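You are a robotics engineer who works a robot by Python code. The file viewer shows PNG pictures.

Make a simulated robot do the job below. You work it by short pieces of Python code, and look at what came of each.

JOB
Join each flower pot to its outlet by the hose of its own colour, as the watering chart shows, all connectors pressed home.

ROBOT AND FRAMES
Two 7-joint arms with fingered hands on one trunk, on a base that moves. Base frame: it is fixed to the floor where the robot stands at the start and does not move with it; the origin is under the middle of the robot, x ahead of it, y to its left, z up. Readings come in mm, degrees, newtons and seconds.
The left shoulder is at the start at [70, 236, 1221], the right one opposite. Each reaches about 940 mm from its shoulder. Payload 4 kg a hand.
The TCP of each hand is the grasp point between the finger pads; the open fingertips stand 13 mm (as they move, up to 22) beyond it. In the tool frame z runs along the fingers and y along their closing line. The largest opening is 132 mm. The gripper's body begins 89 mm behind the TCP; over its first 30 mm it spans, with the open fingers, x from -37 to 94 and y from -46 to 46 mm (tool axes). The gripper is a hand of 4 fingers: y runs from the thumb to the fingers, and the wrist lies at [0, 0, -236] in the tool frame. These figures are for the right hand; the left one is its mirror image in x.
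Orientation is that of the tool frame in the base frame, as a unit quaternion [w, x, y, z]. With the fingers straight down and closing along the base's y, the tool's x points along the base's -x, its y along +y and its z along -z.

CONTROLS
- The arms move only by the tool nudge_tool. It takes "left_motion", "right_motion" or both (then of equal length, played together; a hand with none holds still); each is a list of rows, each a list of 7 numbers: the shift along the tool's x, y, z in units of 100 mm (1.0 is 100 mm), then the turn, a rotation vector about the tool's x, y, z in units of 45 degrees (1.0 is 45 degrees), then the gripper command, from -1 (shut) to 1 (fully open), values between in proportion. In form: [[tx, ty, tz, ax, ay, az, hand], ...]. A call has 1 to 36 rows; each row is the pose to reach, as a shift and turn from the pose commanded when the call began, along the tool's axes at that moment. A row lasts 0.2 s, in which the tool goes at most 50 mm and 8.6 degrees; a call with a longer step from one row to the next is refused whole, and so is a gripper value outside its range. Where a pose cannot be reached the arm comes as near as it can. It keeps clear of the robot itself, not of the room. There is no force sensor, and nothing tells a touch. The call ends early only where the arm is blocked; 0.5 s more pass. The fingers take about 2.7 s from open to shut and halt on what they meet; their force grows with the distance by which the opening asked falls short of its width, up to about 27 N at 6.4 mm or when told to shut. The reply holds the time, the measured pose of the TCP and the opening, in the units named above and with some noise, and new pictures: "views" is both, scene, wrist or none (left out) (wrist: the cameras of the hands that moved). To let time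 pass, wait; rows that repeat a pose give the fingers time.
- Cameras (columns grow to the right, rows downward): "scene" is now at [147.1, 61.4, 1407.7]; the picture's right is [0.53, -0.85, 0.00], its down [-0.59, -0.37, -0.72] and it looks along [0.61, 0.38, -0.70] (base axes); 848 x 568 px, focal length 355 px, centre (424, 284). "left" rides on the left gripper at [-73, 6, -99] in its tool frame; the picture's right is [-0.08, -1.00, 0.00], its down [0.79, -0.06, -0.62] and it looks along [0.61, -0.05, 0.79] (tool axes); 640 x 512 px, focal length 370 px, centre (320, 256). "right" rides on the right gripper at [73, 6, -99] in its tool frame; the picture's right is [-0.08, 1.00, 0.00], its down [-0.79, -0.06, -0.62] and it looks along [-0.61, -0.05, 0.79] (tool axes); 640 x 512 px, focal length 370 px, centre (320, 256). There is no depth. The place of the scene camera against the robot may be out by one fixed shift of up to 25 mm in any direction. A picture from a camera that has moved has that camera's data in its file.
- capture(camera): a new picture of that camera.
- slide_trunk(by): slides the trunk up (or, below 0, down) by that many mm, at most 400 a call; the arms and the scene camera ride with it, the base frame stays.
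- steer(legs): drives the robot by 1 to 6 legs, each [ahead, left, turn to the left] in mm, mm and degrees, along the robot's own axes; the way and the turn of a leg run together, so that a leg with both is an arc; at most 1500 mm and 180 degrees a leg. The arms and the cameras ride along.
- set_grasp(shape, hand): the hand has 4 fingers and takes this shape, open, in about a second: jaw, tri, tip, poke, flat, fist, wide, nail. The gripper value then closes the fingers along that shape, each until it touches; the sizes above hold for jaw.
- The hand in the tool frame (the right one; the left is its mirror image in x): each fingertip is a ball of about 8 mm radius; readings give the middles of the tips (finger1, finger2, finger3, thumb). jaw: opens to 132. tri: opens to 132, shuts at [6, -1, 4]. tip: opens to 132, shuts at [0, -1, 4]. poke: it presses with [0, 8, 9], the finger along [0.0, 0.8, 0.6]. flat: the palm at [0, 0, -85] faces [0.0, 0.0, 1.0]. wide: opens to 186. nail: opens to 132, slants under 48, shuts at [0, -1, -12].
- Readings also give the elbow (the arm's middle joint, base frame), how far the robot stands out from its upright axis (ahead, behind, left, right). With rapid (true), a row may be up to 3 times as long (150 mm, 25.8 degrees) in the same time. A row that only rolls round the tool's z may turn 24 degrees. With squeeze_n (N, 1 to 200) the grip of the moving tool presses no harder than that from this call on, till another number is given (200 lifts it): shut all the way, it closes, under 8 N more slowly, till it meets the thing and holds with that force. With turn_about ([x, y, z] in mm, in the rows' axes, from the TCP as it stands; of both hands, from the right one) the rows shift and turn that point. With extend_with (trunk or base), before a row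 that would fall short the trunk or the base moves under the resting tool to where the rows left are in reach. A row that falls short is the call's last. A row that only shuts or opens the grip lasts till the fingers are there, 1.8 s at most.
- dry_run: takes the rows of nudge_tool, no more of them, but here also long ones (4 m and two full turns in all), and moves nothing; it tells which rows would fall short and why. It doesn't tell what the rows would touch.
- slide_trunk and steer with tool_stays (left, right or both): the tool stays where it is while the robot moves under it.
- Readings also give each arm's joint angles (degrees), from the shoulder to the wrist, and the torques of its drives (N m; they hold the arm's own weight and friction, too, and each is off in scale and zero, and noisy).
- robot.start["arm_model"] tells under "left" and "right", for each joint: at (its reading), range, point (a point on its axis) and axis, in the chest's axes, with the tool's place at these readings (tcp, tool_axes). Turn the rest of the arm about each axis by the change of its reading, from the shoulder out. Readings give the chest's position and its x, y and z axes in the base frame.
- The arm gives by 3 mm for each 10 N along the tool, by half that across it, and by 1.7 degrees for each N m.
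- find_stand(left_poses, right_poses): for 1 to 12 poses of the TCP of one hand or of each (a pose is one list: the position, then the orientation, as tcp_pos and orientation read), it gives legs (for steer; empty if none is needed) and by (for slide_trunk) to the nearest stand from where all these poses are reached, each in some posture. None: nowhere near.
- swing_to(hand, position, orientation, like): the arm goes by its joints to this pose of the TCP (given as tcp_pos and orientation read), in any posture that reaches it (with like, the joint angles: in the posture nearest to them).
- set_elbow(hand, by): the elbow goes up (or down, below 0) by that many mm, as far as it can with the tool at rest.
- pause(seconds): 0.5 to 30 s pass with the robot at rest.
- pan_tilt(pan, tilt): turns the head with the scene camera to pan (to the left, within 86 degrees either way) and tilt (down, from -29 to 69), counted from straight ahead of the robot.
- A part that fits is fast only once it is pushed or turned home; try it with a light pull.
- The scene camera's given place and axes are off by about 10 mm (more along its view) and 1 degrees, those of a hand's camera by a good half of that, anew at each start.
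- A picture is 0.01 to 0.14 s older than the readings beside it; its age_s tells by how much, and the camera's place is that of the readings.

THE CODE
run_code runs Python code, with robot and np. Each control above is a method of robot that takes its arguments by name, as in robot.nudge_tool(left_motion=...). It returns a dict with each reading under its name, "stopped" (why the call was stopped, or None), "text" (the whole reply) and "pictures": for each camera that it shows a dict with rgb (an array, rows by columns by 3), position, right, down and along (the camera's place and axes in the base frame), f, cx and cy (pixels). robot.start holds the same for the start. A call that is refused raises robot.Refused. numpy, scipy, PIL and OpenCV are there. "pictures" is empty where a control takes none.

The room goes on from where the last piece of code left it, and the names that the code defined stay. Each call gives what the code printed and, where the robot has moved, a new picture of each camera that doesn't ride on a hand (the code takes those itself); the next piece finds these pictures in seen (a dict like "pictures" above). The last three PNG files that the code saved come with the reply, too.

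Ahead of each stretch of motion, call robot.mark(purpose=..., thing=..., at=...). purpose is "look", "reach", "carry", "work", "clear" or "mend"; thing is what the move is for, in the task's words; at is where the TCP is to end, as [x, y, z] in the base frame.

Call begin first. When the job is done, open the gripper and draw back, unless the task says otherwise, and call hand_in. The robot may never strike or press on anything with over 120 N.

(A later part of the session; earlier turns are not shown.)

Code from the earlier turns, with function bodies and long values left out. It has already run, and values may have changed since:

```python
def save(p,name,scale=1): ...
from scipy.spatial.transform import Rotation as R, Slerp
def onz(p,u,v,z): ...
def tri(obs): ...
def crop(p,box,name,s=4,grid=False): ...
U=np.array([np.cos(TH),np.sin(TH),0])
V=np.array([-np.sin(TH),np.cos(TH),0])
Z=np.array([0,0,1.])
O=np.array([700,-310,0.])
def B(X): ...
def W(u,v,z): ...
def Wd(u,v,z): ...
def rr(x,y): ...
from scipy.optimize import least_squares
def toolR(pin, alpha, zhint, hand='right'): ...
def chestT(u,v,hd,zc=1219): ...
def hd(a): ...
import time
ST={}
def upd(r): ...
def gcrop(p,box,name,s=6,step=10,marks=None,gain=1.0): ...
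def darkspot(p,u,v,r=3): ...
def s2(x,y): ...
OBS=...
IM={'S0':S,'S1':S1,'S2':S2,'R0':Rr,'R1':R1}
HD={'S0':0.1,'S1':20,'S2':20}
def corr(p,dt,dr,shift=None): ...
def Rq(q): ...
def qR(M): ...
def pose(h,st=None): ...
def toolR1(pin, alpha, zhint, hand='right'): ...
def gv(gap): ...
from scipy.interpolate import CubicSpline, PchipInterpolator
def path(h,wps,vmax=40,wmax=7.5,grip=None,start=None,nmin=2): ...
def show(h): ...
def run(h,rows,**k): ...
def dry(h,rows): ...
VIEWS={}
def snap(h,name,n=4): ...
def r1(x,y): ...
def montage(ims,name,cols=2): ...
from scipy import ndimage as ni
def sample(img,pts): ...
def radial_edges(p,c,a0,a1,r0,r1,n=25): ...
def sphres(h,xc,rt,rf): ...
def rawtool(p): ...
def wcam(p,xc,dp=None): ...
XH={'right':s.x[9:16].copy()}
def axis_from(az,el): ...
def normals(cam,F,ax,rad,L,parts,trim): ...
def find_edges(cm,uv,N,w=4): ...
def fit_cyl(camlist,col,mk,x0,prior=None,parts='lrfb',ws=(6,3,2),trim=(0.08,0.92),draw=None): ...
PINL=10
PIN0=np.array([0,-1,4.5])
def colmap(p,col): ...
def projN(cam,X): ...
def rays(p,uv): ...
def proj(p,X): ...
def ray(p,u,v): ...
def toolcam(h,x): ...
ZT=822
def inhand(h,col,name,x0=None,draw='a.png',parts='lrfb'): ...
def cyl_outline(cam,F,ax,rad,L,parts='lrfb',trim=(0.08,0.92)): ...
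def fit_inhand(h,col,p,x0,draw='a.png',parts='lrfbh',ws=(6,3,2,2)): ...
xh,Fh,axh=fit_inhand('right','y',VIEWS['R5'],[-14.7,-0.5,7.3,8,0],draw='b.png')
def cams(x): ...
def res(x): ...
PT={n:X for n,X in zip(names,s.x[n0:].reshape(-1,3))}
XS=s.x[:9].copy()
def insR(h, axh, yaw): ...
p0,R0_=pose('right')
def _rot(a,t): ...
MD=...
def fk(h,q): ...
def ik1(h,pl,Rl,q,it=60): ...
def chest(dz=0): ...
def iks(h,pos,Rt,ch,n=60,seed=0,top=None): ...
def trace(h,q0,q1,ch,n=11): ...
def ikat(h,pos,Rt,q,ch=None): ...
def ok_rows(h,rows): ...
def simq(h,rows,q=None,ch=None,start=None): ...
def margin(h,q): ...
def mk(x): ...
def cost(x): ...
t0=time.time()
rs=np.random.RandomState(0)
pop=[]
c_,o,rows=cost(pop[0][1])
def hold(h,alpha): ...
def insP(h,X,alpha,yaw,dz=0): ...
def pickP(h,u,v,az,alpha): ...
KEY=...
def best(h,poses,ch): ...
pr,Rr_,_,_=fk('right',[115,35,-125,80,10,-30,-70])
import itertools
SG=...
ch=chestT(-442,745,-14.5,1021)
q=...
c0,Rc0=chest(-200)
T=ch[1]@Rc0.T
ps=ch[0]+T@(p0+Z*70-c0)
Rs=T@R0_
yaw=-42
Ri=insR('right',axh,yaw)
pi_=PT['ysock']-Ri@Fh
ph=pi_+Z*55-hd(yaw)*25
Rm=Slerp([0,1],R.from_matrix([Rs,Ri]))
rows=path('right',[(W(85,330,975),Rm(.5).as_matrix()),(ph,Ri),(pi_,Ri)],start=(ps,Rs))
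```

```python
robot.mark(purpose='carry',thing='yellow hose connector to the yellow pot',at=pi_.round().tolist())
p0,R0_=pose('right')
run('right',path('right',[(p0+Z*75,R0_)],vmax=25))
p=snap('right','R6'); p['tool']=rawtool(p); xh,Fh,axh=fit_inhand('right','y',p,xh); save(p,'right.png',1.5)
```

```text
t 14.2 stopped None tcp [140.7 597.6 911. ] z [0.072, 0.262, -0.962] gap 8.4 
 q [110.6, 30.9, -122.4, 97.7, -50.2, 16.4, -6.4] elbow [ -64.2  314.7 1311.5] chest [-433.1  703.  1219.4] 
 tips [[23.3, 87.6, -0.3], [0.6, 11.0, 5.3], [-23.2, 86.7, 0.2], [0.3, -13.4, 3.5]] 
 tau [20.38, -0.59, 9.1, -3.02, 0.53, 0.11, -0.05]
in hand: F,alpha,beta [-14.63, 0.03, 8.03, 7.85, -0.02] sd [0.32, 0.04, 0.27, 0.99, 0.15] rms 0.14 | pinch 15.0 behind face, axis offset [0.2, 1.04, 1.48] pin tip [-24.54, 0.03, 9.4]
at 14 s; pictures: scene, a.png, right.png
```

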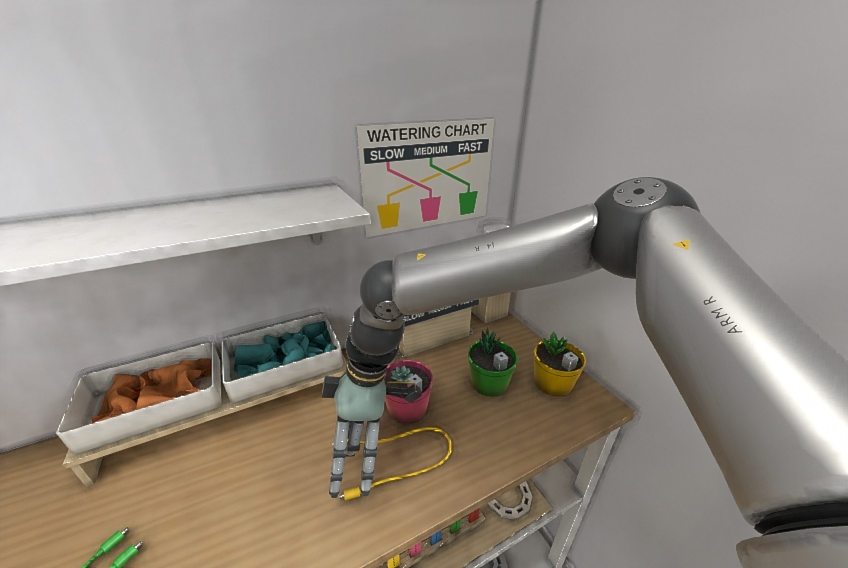

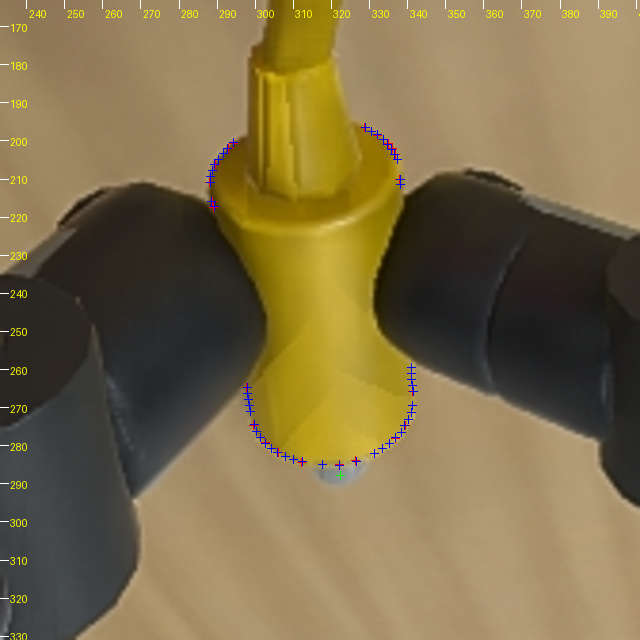

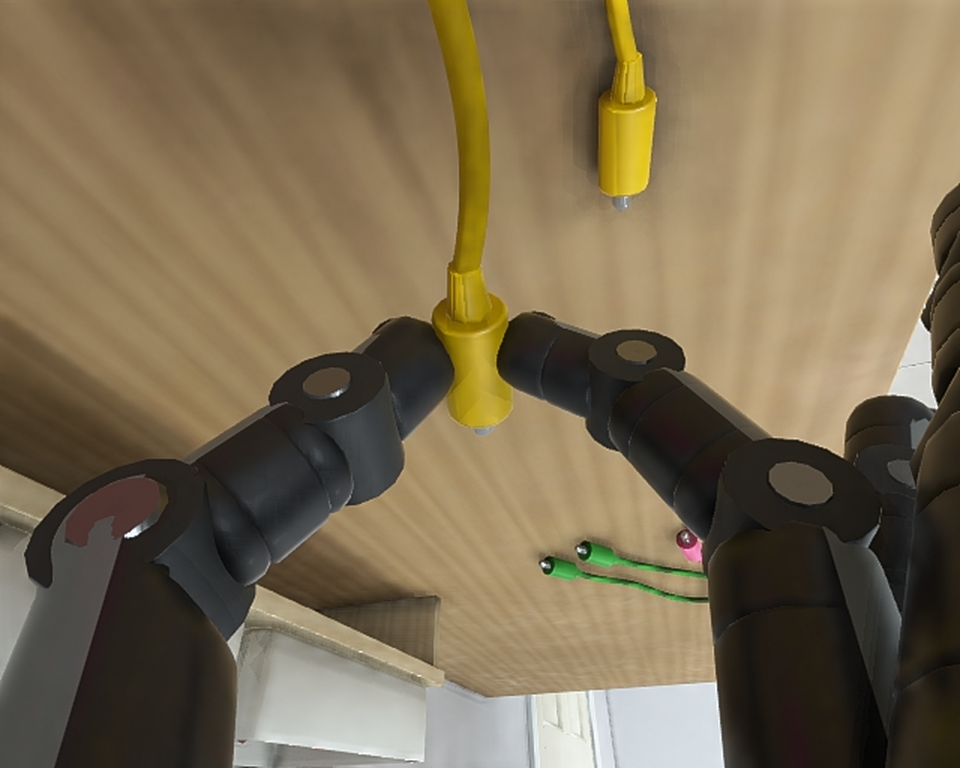

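```python
r=upd(robot.slide_trunk(by=-200,tool_stays='right')); show('right')
r=upd(robot.steer(legs=[[-14,42,-15.2]])); show('right'); print(ST['robot x, y, heading'],B(ST['left_tcp_pos']))
p=snap('right','R7'); p['tool']=rawtool(p); xh,Fh,axh=fit_inhand('right','y',p,xh); save(p,'right.png',1.5)
```

```text
t 18.0 stopped None tcp [140.5 597.8 911.4] z [0.072, 0.259, -0.963] gap 8.4 
 q [129.4, 29.7, -116.6, 93.6, -64.4, 36.0, -7.0] elbow [-109.9  320.4 1213.2] chest [-434.1  703.1 1024. ] 
 tips [[23.3, 87.6, -0.3], [0.6, 11.0, 5.3], [-23.2, 86.7, 0.2], [0.3, -13.4, 3.5]] 
 tau [18.71, -0.82, 8.34, -5.26, 0.58, 0.11, -0.09]
t 19.6 stopped None tcp [ 85.9 492.5 910.4] z [0.138, 0.234, -0.962] gap 8.3 
 q [129.3, 29.7, -116.6, 93.6, -64.3, 35.9, -7.0] elbow [-229.8  291.2 1212.2] chest [-442.2  745.7 1023.5] 
 tips [[23.3, 87.6, -0.3], [0.6, 11.0, 5.3], [-23.2, 86.7, 0.2], [0.3, -13.4, 3.5]] 
 tau [19.27, -1.24, 8.18, -5.64, 0.44, 0.13, -0.09]
[34.3, 244.8, 4.5] [ -12.6 1101.3  984.3]
in hand: F,alpha,beta [-14.47, -0.02, 7.96, 7.86, -0.2] sd [0.32, 0.04, 0.27, 0.98, 0.15] rms 0.16 | pinch 14.8 behind face, axis offset [0.19, 1.04, 1.44] pin tip [-24.38, -0.05, 9.33]
at 20 s; pictures: scene, a.png, right.png
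```

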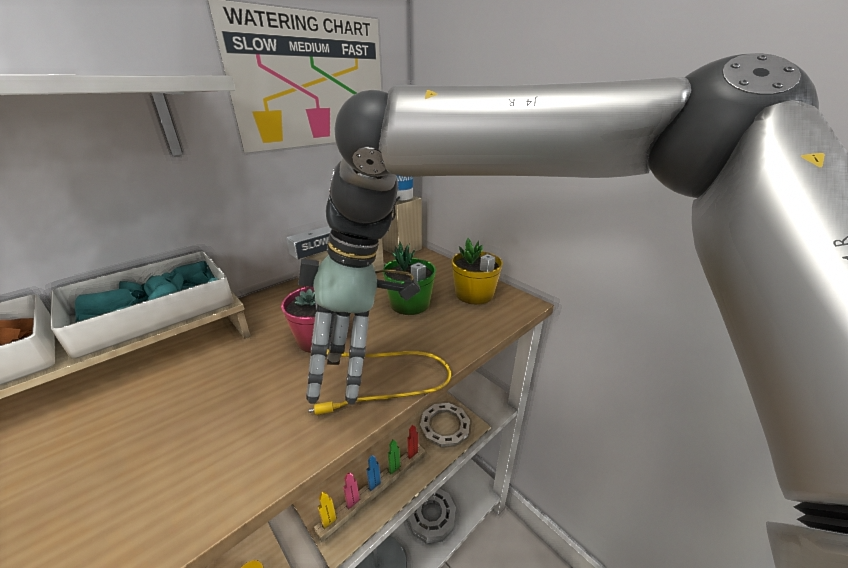

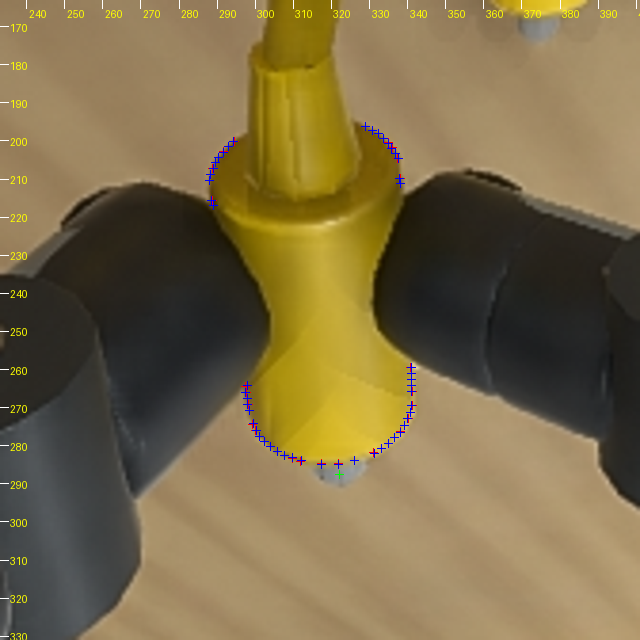

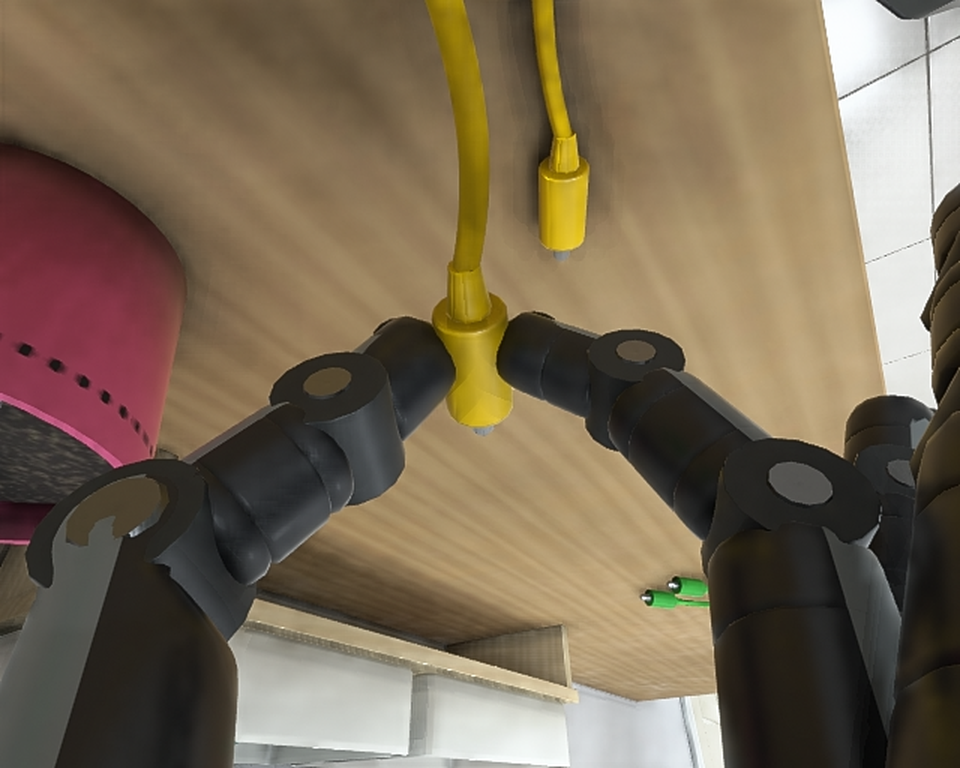

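```python
p0,R0_=pose('right')
yaw=-42; Ri=insR('right',axh,yaw); pi_=PT['ysock']-Ri@Fh; ph=pi_+Z*50-hd(yaw)*10
Rm=Slerp([0,1],R.from_matrix([R0_,Ri]))
Rmid=R.from_rotvec(np.radians(Wd(0,-6,6))).as_matrix()@Rm(.62).as_matrix(); mid=W(92,290,985)
rows=path('right',[(mid,Rmid),(ph,Ri),(pi_,Ri)]); print(ok_rows('right',rows)); o=simq('right',rows); print([round(margin('right',a[0])) for a in o],o[-1][0].round())
rows=path('right',[(mid,Rmid)]); 
run('right',rows)
p=snap('right','R8'); p['tool']=rawtool(p); xh,Fh,axh=fit_inhand('right','y',p,xh); save(p,'right.png',2)
```

```text
(True, 'every row is in reach')
[19, 18, 18, 18, 17, 16, 15, 14, 13, 12, 11, 10, 9, 8, 9, 11, 12, 10, 11, 13] [ 124.   68. -134.  114.  -19.  -65. -146.]
t 22.6 stopped None tcp [ 90.8 291.  985.2] z [0.565, -0.555, -0.61] gap 8.1 
 q [148.6, 29.3, -136.5, 114.7, -71.5, -11.7, -49.5] elbow [-297.7  307.7 1280. ] chest [-442.5  745.5 1023.8] 
 tips [[23.3, 87.6, -0.3], [0.6, 11.0, 5.3], [-23.2, 86.7, 0.2], [-0.4, -11.7, 2.7]] 
 tau [15.95, -2.44, 6.2, -6.15, -0.38, -0.77, -0.12]
in hand: F,alpha,beta [-15.31, -0.19, 9.09, 5.68, -0.36] sd [0.31, 0.04, 0.26, 1.07, 0.16] rms 0.22 | pinch 15.7 behind face, axis offset [0.3, 0.91, 3.03] pin tip [-25.26, -0.25, 10.07]
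at 23 s; pictures: scene, a.png, right.png
```

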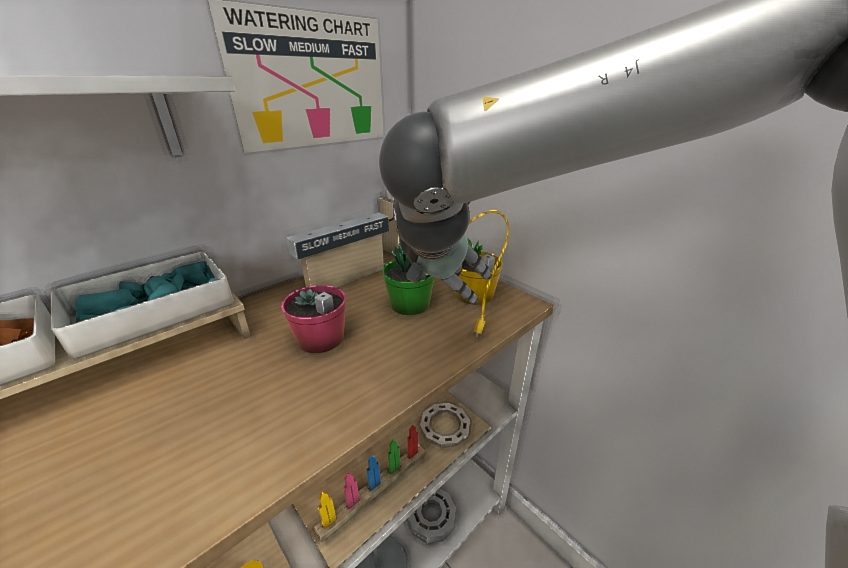

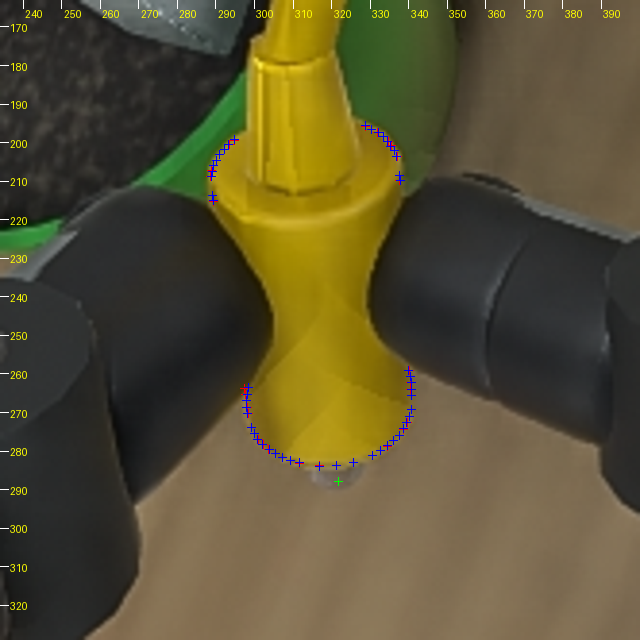

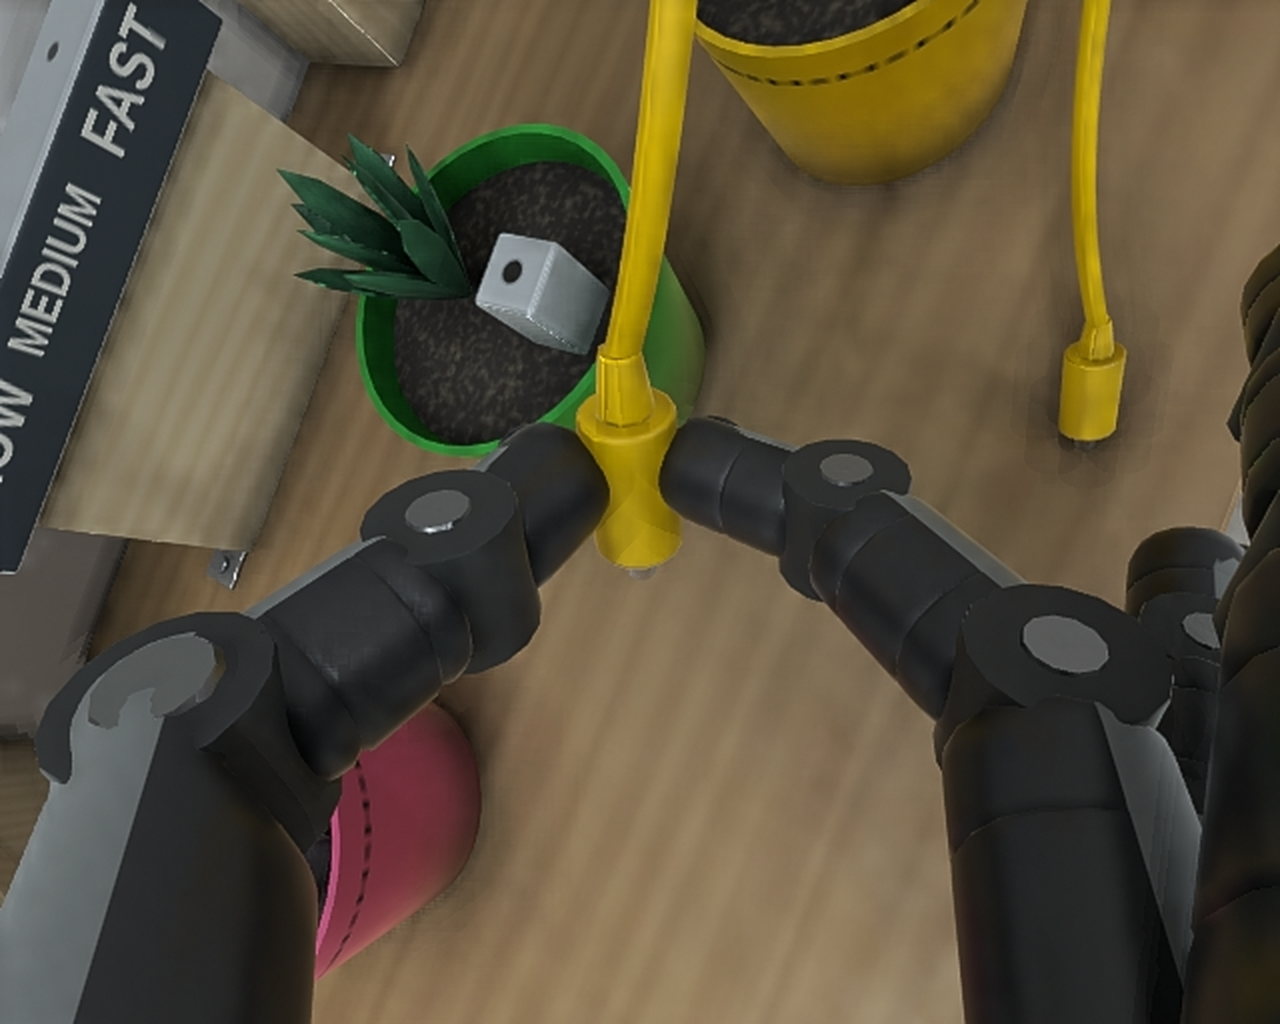

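```python
def ssnap(name,n=3):
    ps=[robot.capture(camera='scene')['pictures']['scene'] for i in range(n)]
    p=dict(ps[-1]); p['rgb']=np.mean([q['rgb'] for q in ps],axis=0).round().astype(np.uint8); IM[name]=p; HD[name]=ST['robot x, y, heading'][2]; return scam(name)
def scam(k,x=None):
    x=XS if x is None else x; return corr(IM[k],x[0:3],x[3:6],R.from_euler('z',HD[k],degrees=True).apply(x[6:9]))
S8=ssnap('S8'); c8=wcam(VIEWS['R8'],XH['right'])
gcrop(S8,(280,190,560,360),'a.png',5,marks=[tuple(proj(S8,PT[n])) for n in ['slow','med','fast','psock','gsock','ysock']])
print([(n,proj(c8,PT[n])) for n in ['fast','gsock']],darkspot(c8,256,135.5,8),darkspot(c8,26,25,6))
x,e=tri([(S8,480.5,327),(c8,545.5,198)]); print('free plug',B(x),e); t,Rt=VIEWS['R8']['tool']; print('in tool',Rt.T@(x-t))
gcrop(c8,(225,105,315,185),'b.png',10)
```

```text
[('fast', array([21.6, 24.5])), ('gsock', array([255.4, 136.4]))] (256.1773196366576, 135.97548390165025) (26.450989119683484, 25.79629080118695)
free plug [ 40.5 215.  839.8] [1.1899845482988216, 1.1899845482986775]
in tool [-49.1 128.6 102. ]
at 23 s; pictures: a.png, b.png
```

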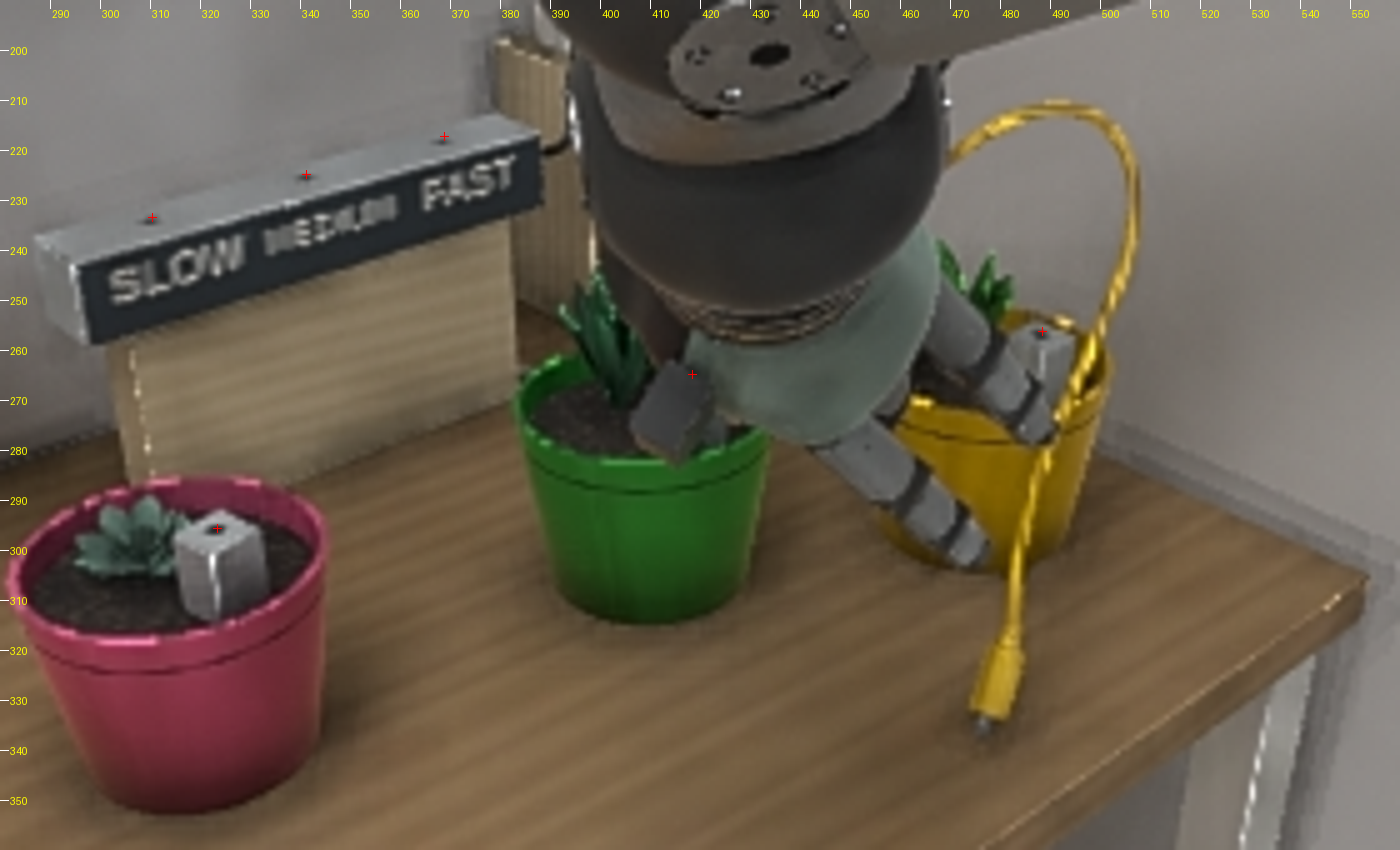

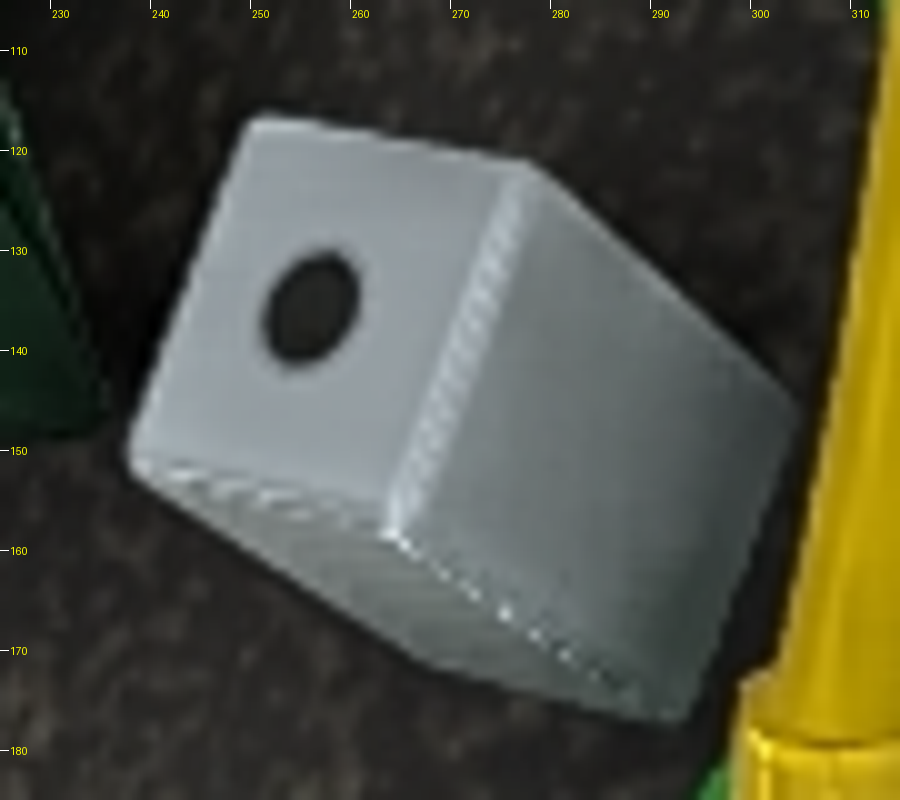

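```python
try:
    import torch; print('torch')
except Exception as e: print('no torch')
c0=wcam(VIEWS['R0'],XH['right'])
pts=[(1135,195),(1110,196),(1060,194),(1000,205),(930,238),(850,275),(775,292),(725,282),(703,250),(720,215),(770,188),(850,170),(950,160),(1050,147),(1115,128),(1140,122)]
LAY=np.array([onz(c0,*rr(*a),ZT+(7 if i in (0,1,14,15) else 3)) for i,a in enumerate(pts)]); print(np.round([B(a) for a in LAY]).tolist())
def resample(Pn,n):
    s=np.r_[0,np.cumsum(np.linalg.norm(np.diff(Pn,axis=0),axis=1))]; f=CubicSpline(s,Pn); t=np.linspace(0,s[-1],600); Q=f(t); s2_=np.r_[0,np.cumsum(np.linalg.norm(np.diff(Q,axis=0),axis=1))]
    return f(np.interp(np.linspace(0,s2_[-1],n+1),s2_,t)),s2_[-1]
from scipy.optimize import minimize
class Rod:
    # chain of ball joints with the lay as rest shape; first end clamped, second end a plug
    def __init__(s,lay,RA,pA,axB,n=16):
        Pn,s.L=resample(lay,n); s.n=n; s.seg=np.vstack([np.diff(Pn,axis=0),axB*18,axB*27])@RA; s.p0=RA.T@(Pn[0]-pA); s.th=np.zeros((n+1,3)); s.l=s.L/n
    def shape(s,th,Rt,pt):
        Rs=R.from_rotvec(th).as_matrix(); Rc=Rt; X=[pt+Rt@s.p0]; Fr=[]
        for i in range(s.n+2):
            if i<=s.n: Fr.append(Rc); Rc=Rc@Rs[i]
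            X.append(X[-1]+Rc@s.seg[i])
        return np.array(X),np.array(Fr)
    def solve(s,Rt,pt,Lg,mp,fric=0,Xold=None,th=None,table=True):
        w=np.r_[np.full(s.n+1,s.l),mp,0]; K=Lg**3/s.l; rad=np.r_[np.full(s.n+1,3.),7,2.5]
        def f(v):
            th=v.reshape(-1,3); X,Fr=s.shape(th,Rt,pt); Xb=(X-O)@np.column_stack([U,V,Z]); on=(Xb[:,0]>0)&table
            pen=np.clip(ZT+rad-X[:,2],0,None)*on; pen=np.where(pen>25,0,pen); G=np.zeros_like(X); G[:,2]=w-60*pen; E=.5*K*(th**2).sum()+w@X[:,2]+30*(pen**2).sum()
            pw=np.clip(14+rad-Xb[:,1],0,None); E+=30*(pw**2).sum(); G-=60*np.outer(pw,V)
            if Xold is not None:
                d=(X-Xold[0])*[1,1,0]; nn=np.sqrt((d**2).sum(1)+1); E+=(fric*Xold[1]*nn).sum(); G+=(fric*Xold[1]/nn)[:,None]*d
            Fs=np.cumsum(G[::-1],0)[::-1]; Ms=np.cumsum(np.cross(X,G)[::-1],0)[::-1]; T=Ms[1:s.n+2]-np.cross(X[:s.n+1],Fs[1:s.n+2]); Tl=np.einsum('nji,nj->ni',Fr,T)
            Tl=Tl-.5*np.cross(th,Tl)+np.cross(th,np.cross(th,Tl))/6
            return E/K,(K*th+Tl).ravel()/K
        r=minimize(f,(s.th if th is None else th).ravel(),jac=True,method='L-BFGS-B',options=dict(maxiter=250)); s.th=r.x.reshape(-1,3); X,_=s.shape(s.th,Rt,pt)
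        Nn=60*np.clip(ZT+rad-X[:,2],0,25)*(((X-O)@U)>0); return X,Nn
tA,RA=VIEWS['R5']['tool']
rod=Rod(LAY[1:-1],RA,tA,hd(82)); print(rod.L)
obs=np.array([(950,160),(1000,120),(1060,103),(1110,125),(1133,190),(1125,270),(1095,350),(1055,425),(1025,520),(1015,620),(988,715)])/5+[280,190]
t8,R8_=VIEWS['R8']['tool']; t7,R7_=VIEWS['R7']['tool']
for mp in [60,200]:
  for Lg in [110,140,170,210,260]:
    rod.th[:]=0
    X7,_=rod.solve(R7_,t7,Lg,mp); X,Nn=rod.solve(R8_,t8,Lg,mp); uv=projN(S8,resample(X,100)[0]); d=np.linalg.norm(obs[:,None]-uv[None],axis=2).min(1)
    print(mp,Lg,'err',round(d.mean(),1),'B',B(X[-2]).round(),'tip',B(X[-1]).round(),'apex',B(X[np.argmax(X[:,2])]).round(),'| R7 B',B(X7[-2]).round())
print('obs B7',B(onz(wcam(VIEWS['R7'],XH['right']),564/1.5,205/1.5,829.3)))
```

```text
no torch
[[141.0, 591.0, 829.0], [137.0, 581.0, 829.0], [131.0, 562.0, 825.0], [126.0, 537.0, 825.0], [132.0, 504.0, 825.0], [138.0, 465.0, 825.0], [134.0, 430.0, 825.0], [119.0, 411.0, 825.0], [97.0, 408.0, 825.0], [81.0, 422.0, 825.0], [76.0, 447.0, 825.0], [81.0, 482.0, 825.0], [94.0, 522.0, 825.0], [104.0, 562.0, 825.0], [103.0, 588.0, 829.0], [104.0, 598.0, 829.0]]
394.7458606610563
60 110 err 20.1 B [ 43. 297. 832.] tip [ 37. 322. 823.] apex [  91.  251. 1001.] | R7 B [ 67. 529. 652.]
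60 140 err 6.9 B [ 74. 231. 848.] tip [ 76. 247. 826.] apex [  99.  158. 1030.] | R7 B [ 31. 475. 691.]
60 170 err 19.5 B [ 78. 241. 919.] tip [ 82. 255. 897.] apex [  87.  140. 1094.] | R7 B [ 41. 523. 828.]
60 210 err 25.2 B [ 76. 252. 949.] tip [ 79. 266. 926.] apex [  91.  170. 1126.] | R7 B [ 48. 510. 830.]
60 260 err 27.0 B [ 73. 260. 959.] tip [ 75. 273. 936.] apex [  77.  168. 1137.] | R7 B [ 50. 509. 859.]
200 110 err 27.7 B [118. 240. 804.] tip [116. 250. 779.] apex [ 107.  230. 1009.] | R7 B [105. 450. 612.]
200 140 err 7.5 B [ 74. 236. 843.] tip [ 75. 253. 822.] apex [  99.  157. 1025.] | R7 B [ 67. 406. 723.]
200 170 err 10.9 B [ 75. 210. 877.] tip [ 78. 221. 852.] apex [  85.  124. 1068.] | R7 B [ 71. 444. 752.]
200 210 err 20.8 B [ 76. 232. 932.] tip [ 79. 243. 908.] apex [  88.  162. 1120.] | R7 B [ 47. 511. 828.]
200 260 err 24.8 B [ 74. 247. 951.] tip [ 76. 258. 927.] apex [  93.  182. 1135.] | R7 B [ 49. 503. 832.]
obs B7 [ 72.2 524.9 829.3]
at 23 s; pictures: none, as the robot has not moved
```

```python
def rodrun(rod,poses,Lg,mp,mu,state=None,nstep=6):
    if state is None: rod.th=np.zeros_like(rod.th); X,Nn=rod.solve(poses[0][1],poses[0][0],Lg,mp)
    else: rod.th=state[0].copy(); X,Nn=state[1:]
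    for (pa,Ra),(pb,Rb) in zip(poses[:-1],poses[1:]):
        sl=Slerp([0,1],R.from_matrix([Ra,Rb])); n=max(2,int(np.linalg.norm(pb-pa)/15))
        for t in np.linspace(0,1,n+1)[1:]: X,Nn=rod.solve(sl(t).as_matrix(),pa+(pb-pa)*t,Lg,mp,mu,(X,Nn))
    return rod.th.copy(),X,Nn
t0=time.time(); STS={}
for Lg,mp,mu in [(135,60,.5),(145,60,.5),(145,120,.8),(155,200,.5)]:
    s7=rodrun(rod,[(tA,RA),VIEWS['R6']['tool'],(t7,R7_)],Lg,mp,mu); s8=rodrun(rod,[(t7,R7_),(t8,R8_)],Lg,mp,mu,s7); X=s8[1]; STS[(Lg,mp,mu)]=s8
    uv=projN(S8,resample(X,100)[0]); d=np.linalg.norm(obs[:,None]-uv[None],axis=2).min(1)
    print(Lg,mp,mu,'R7 B',B(s7[1][-2]).round(),'err',round(d.mean(),1),'B',B(X[-2]).round(),'tip',B(X[-1]).round(),'apex',B(X[np.argmax(X[:,2])]).round(),round(time.time()-t0))
    for yaw in (-42,-75):
        Ri=insR('right',axh,yaw); pi_=PT['ysock']-Ri@Fh; s9=rodrun(rod,[(t8,R8_),(pi_+Z*45,Ri),(pi_,Ri)],Lg,mp,mu,s8); X=s9[1]
        print('    yaw',yaw,'B',B(X[-2]).round(),'tip',B(X[-1]).round(),'apex',B(X[np.argmax(X[:,2])]).round())
```

```text
135 60 0.5 R7 B [ 82. 529. 828.] err 8.5 B [ 70. 247. 844.] tip [ 70. 265. 824.] apex [  96.  181. 1020.] 2
    yaw -42 B [ 67. 136. 851.] tip [ 77. 128. 827.] apex [  20.  226. 1026.]
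    yaw -75 B [ 87. 158. 851.] tip [ 91. 145. 827.] apex [  97.  259. 1026.]
145 60 0.5 R7 B [ 82. 519. 828.] err 8.5 B [ 75. 232. 864.] tip [ 77. 248. 842.] apex [  96.  137. 1042.] 4
    yaw -42 B [ 76. 133. 891.] tip [ 86. 128. 866.] apex [  32.  203. 1072.]
    yaw -75 B [ 94. 150. 891.] tip [ 99. 140. 866.] apex [  94.  233. 1072.]
145 120 0.8 R7 B [114. 497. 827.] err 7.2 B [ 72. 235. 846.] tip [ 73. 251. 824.] apex [  97.  158. 1028.] 6
    yaw -42 B [ 61. 143. 861.] tip [ 70. 137. 836.] apex [  20.  215. 1046.]
    yaw -75 B [ 86. 166. 861.] tip [ 90. 157. 836.] apex [  90.  250. 1046.]
155 200 0.5 R7 B [118. 500. 826.] err 6.2 B [ 72. 222. 847.] tip [ 73. 235. 824.] apex [  93.  135. 1036.] 8
    yaw -42 B [ 56. 145. 866.] tip [ 63. 141. 840.] apex [  20.  207. 1056.]
    yaw -75 B [ 83. 171. 866.] tip [ 86. 164. 840.] apex [  86.  243. 1056.]
at 23 s; pictures: none, as the robot has not moved
```

```python
xh=np.array([-14.9,-0.1,8.5,7.0,-0.2]); a_=np.radians(7.0); axh=np.array([-np.cos(a_),0,np.sin(a_)]); Fh=xh[:3]
yaw=-44; Ri=insR('right',axh,yaw); pi_=PT['ysock']-Ri@Fh; ph=pi_+Z*45
rows=path('right',[(ph,Ri)],vmax=30,wmax=6); print(ok_rows('right',path('right',[(ph,Ri),(pi_,Ri)])))
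run('right',rows)
p=snap('right','R9'); p['tool']=rawtool(p); xh,Fh,axh=fit_inhand('right','y',p,xh); save(p,'right.png',2)
```

```text
(True, 'every row is in reach')
t 25.5 stopped None tcp [108.6 114.7 990.3] z [0.714, -0.69, -0.118] gap 7.5 
 q [139.1, 57.7, -144.7, 112.9, -39.4, -61.6, -119.9] elbow [-363.4  185.8 1159.2] chest [-443.4  743.8 1023.7] 
 tips [[23.3, 87.6, -0.3], [0.5, 11.2, 5.9], [-23.2, 86.7, 0.2], [-0.4, -11.7, 2.7]] 
 tau [15.86, -9.62, 9.41, -3.68, 0.82, -0.78, -0.14]
in hand: F,alpha,beta [-14.57, -0.92, 10.04, 8.35, -1.05] sd [0.35, 0.06, 0.3, 1.07, 0.19] rms 0.34 | pinch 15.2 behind face, axis offset [0.48, 0.36, 3.33] pin tip [-24.46, -1.11, 11.49]
at 26 s; pictures: scene, a.png, right.png
```

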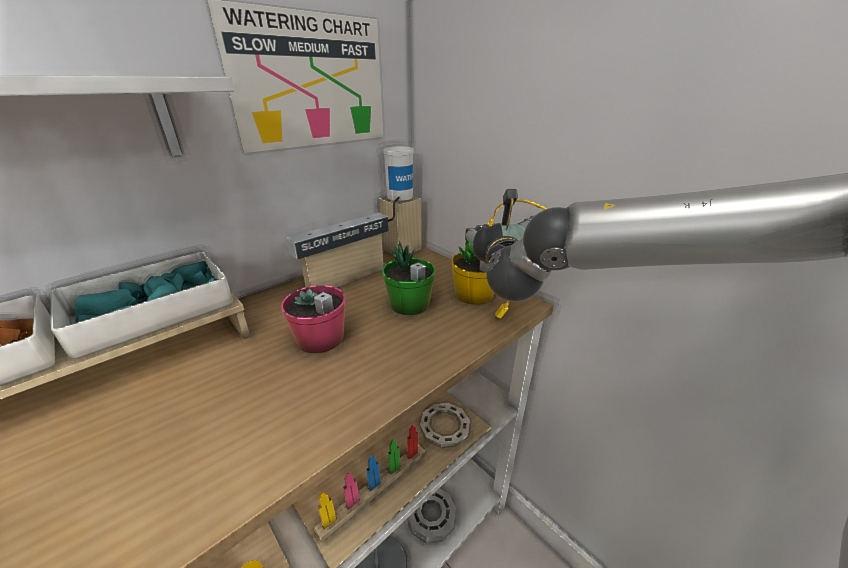

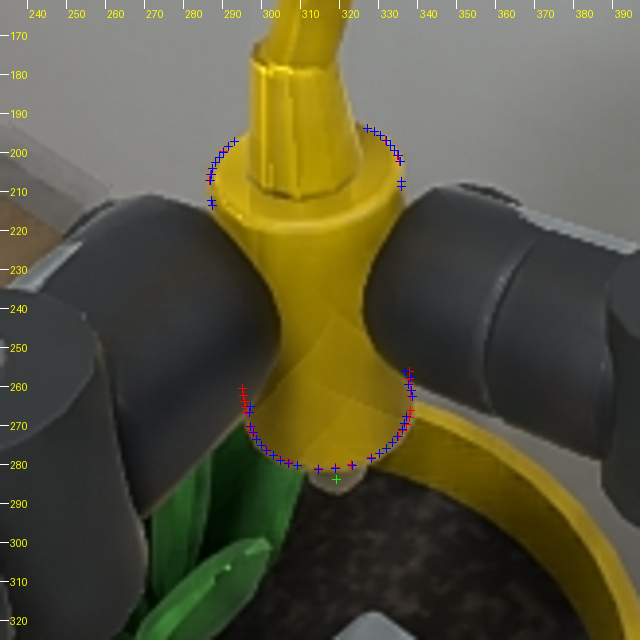

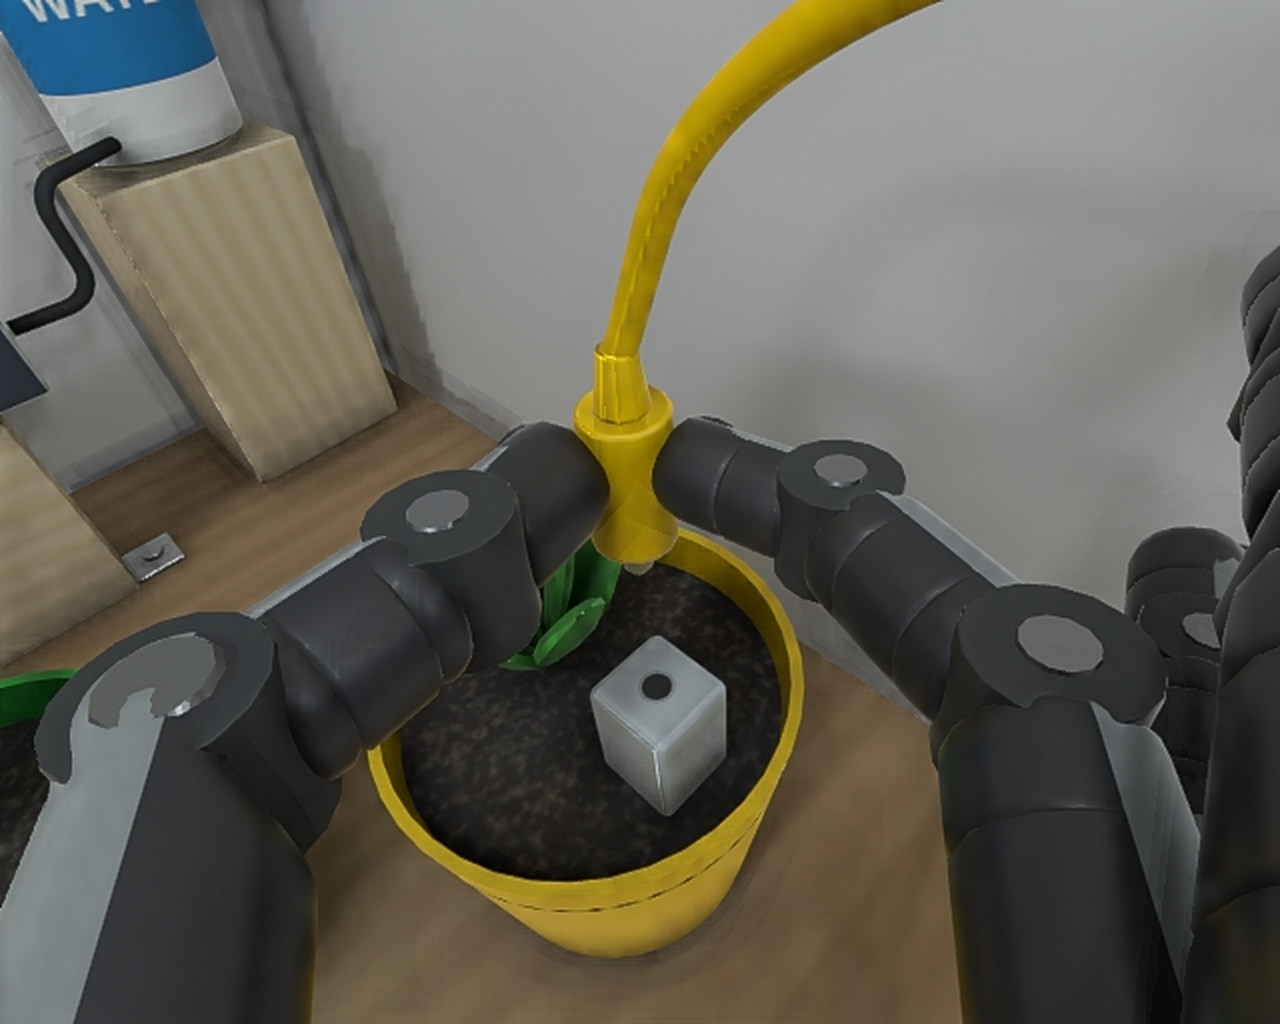

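```python
def holefit(p,u,v,r):
    g=p['rgb'].astype(float).mean(2); x0,y0=int(u),int(v); w=g[y0-r:y0+r+1,x0-r:x0+r+1]; yy,xx=np.mgrid[y0-r:y0+r+1,x0-r:x0+r+1]+.5
    lo=np.percentile(w,3); d=np.hypot(xx-u,yy-v); hi=np.median(w[(d>r-1.5)&(d<=r)]); k=np.clip((hi-w)/(hi-lo),0,1); lab,n=ni.label(k>.5); m=ni.binary_dilation(lab==lab[r,r],iterations=1); k=k*m
    return float((k*xx).sum()/k.sum()),float((k*yy).sum()/k.sum()),float(k.sum())
S9=ssnap('S9')
h9=holefit(VIEWS['R9'],327.8,343,11); h8=holefit(VIEWS['R8'],256.2,136,9); print(h9,h8)
OBS['ysock']+= [('R9',h9[:2]),('S8',darkspot(S8,488.3,256.8,2))]; OBS['gsock']+=[('R8',h8[:2]),('S9',darkspot(S9,418.3,265.3,2))]
OBS['fast']+=[('R8',darkspot(c8,26,25,6)),('S8',darkspot(S8,368.5,218,2))]; OBS['med']+=[('S8',darkspot(S8,341,225.2,2))]; OBS['slow']+=[('S8',darkspot(S8,310.3,233.8,2))]; OBS['psock']+=[('S8',darkspot(S8,323.2,295.8,2))]
FIXZ={'y1':829.3,'y2':831,'p1':829.5,'p2':829.5,'g1':829.5,'g2':829.5,'cornerR':822}
def BA(verbose=True):
    global PT,XS
    names=list(OBS); vk=sorted({k for n in names for k,_ in OBS[n] if k[0]!='S'}); sk=sorted({k for n in names for k,_ in OBS[n] if k[0]=='S'}); n0=9+6*len(vk)
    def res(x):
        C={k:scam(k,x[:9]) for k in sk}
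        for i,k in enumerate(vk): C[k]=wcam(VIEWS[k],XH[VIEWS[k]['hand']],x[9+6*i:15+6*i])
        o=[x[0:3]/np.array([7,7,14]),x[3:6]/.7,x[6:9]/13,(x[9:n0].reshape(-1,6)/np.array([.5,.5,.5,.12,.12,.12])).ravel()]; X=dict(zip(names,x[n0:].reshape(-1,3)))
        for n in names:
            for k,uv in OBS[n]: o.append((proj(C[k],X[n])-uv)/(0.8 if k[0]=='S' else .5))
        o.append([(X[n][2]-z)/1. for n,z in FIXZ.items()])
        for grp in (['slow','med','fast'],['psock','gsock','ysock']):
            zs=[X[n][2] for n in grp]; o.append((np.array(zs)-np.mean(zs))/.5)
        return np.concatenate(o)
    s=least_squares(res,np.r_[XS,np.zeros(6*len(vk)),np.concatenate([PT[n] for n in names])]); PT=dict(zip(names,s.x[n0:].reshape(-1,3))); XS=s.x[:9].copy(); sd=np.sqrt(np.diag(np.linalg.inv(s.jac.T@s.jac)))
    if verbose:
        print('cost',round(s.cost,1))
        for i,n in enumerate(names[:6]): print(n,B(PT[n]),sd[n0+3*i:n0+3*i+3])
    return {k:s.x[9+6*i:15+6*i] for i,k in enumerate(vk)}
DP=BA()
def offset(p,uv,zs,F,ax):
    c=wcam(p,XH[p['hand']]); H=onz(c,uv[0],uv[1],zs); t,Rt=p['tool']; tip=t+Rt@(F+ax*PINL); a=Rt@ax; d=H-tip
    f=Rt[:,2]*[1,1,0]; f/=np.linalg.norm(f); l=np.cross(Z,f)
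    print('hole',B(H),'| hole-tip fwd %.2f left %.2f down %.2f | pin lean fwd %.1f left %.1f deg'%(d@f,d@l,-d[2],np.degrees(a@f),np.degrees(a@l))); return H,tip
H,tip=offset(VIEWS['R9'],h9,PT['ysock'][2],Fh,axh)
for k,h_,n in (('R9',h9,'ysock'),('R8',h8,'gsock')):
    c=wcam(VIEWS[k],XH['right']); X=onz(c,h_[0],h_[1],PT[n][2]); J=np.array([proj(c,X+U)-proj(c,X),proj(c,X+V)-proj(c,X)]); print(k,'hole dia',2*np.sqrt(h_[2]/abs(np.linalg.det(J))/np.pi))
gcrop(S9,(440,170,580,340),'b.png',7)
```

```text
(328.31815242494224, 343.3083140877598, 155.75539568345323) (256.15195583029015, 135.95542418173818, 84.35512552301255)
cost 16.6
slow [395.4 364.1 961.5] [3.4 0.9 1.5]
med [396.  289.1 961.6] [3.6 0.9 1.5]
fast [395.5 215.  961.5] [3.4 0.7 1.4]
psock [203.9 440.7 927.2] [1.8 0.8 1.4]
gsock [182.5 245.  927.2] [1.4 0.5 1.3]
ysock [115.2 110.3 927.1] [1.1 0.6 1.3]
hole [115.  110.2 927.1] | hole-tip fwd -1.00 left -0.62 down 37.30 | pin lean fwd 1.6 left 1.2 deg
R9 hole dia 6.4648221033508975
R8 hole dia 6.48451053294824
at 27 s; pictures: b.png
```

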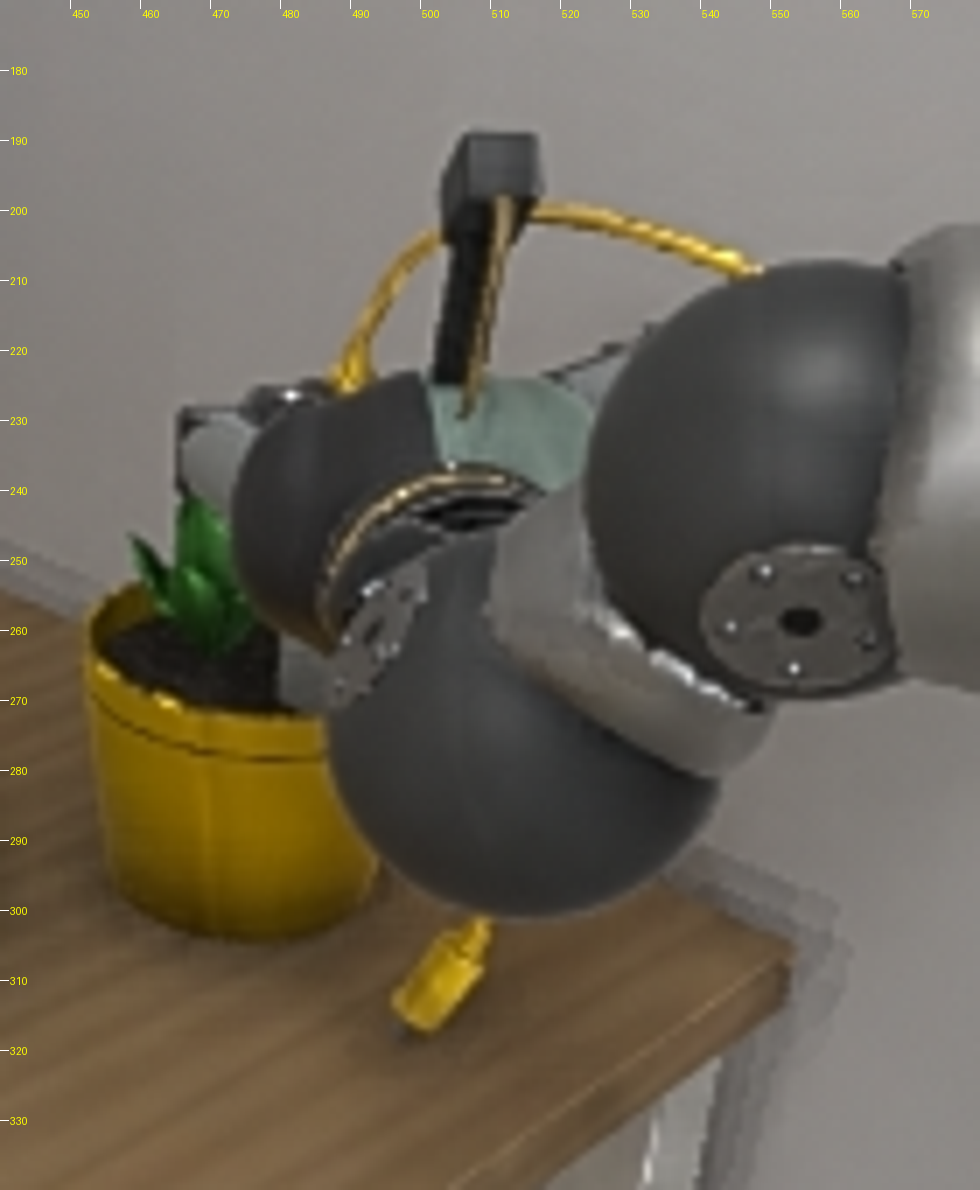

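```python
def alignmove(p,F,ax,H,above,lean=1.0):
    t,Rt=p['tool']; a=Rt@ax; w=np.cross(a,-Z)*lean; Rn=R.from_rotvec(w).as_matrix()@Rt
    return H+Z*above-Rn@(F+ax*PINL),Rn
robot.mark(purpose='work',thing='yellow hose connector into the yellow pot',at=(pi_).round().tolist())
p=VIEWS['R9']; tg=alignmove(p,Fh,axh,H,5.5,lean=.7)
run('right',path('right',[tg],vmax=16,start=p['tool']))
p=snap('right','R10'); p['tool']=rawtool(p); xh,Fh,axh=fit_inhand('right','y',p,xh)
c=wcam(p,XH['right']); gcrop(p,(270,240,370,340),'b.png',10,marks=[tuple(proj(c,H))],gain=1.3)
```

```text
t 27.9 stopped None tcp [107.1 115.9 958.5] z [0.71, -0.691, -0.135] gap 7.6 
 q [132.7, 61.3, -141.0, 113.1, -33.6, -64.4, -127.9] elbow [-364.   172.8 1130.9] chest [-443.2  743.7 1023.7] 
 tips [[23.1, 89.0, -1.6], [0.5, 11.2, 5.9], [-23.1, 89.5, -1.7], [0.1, -12.7, 1.8]] 
 tau [15.94, -8.9, 9.55, -2.65, 0.91, -0.73, -0.14]
in hand: F,alpha,beta [-14.68, -1.26, 11.33, 8.04, -1.33] sd [0.35, 0.06, 0.31, 1.09, 0.18] rms 0.3 | pinch 15.5 behind face, axis offset [0.66, 0.1, 4.66] pin tip [-24.58, -1.49, 12.73]
at 28 s; pictures: scene, a.png, b.png
```

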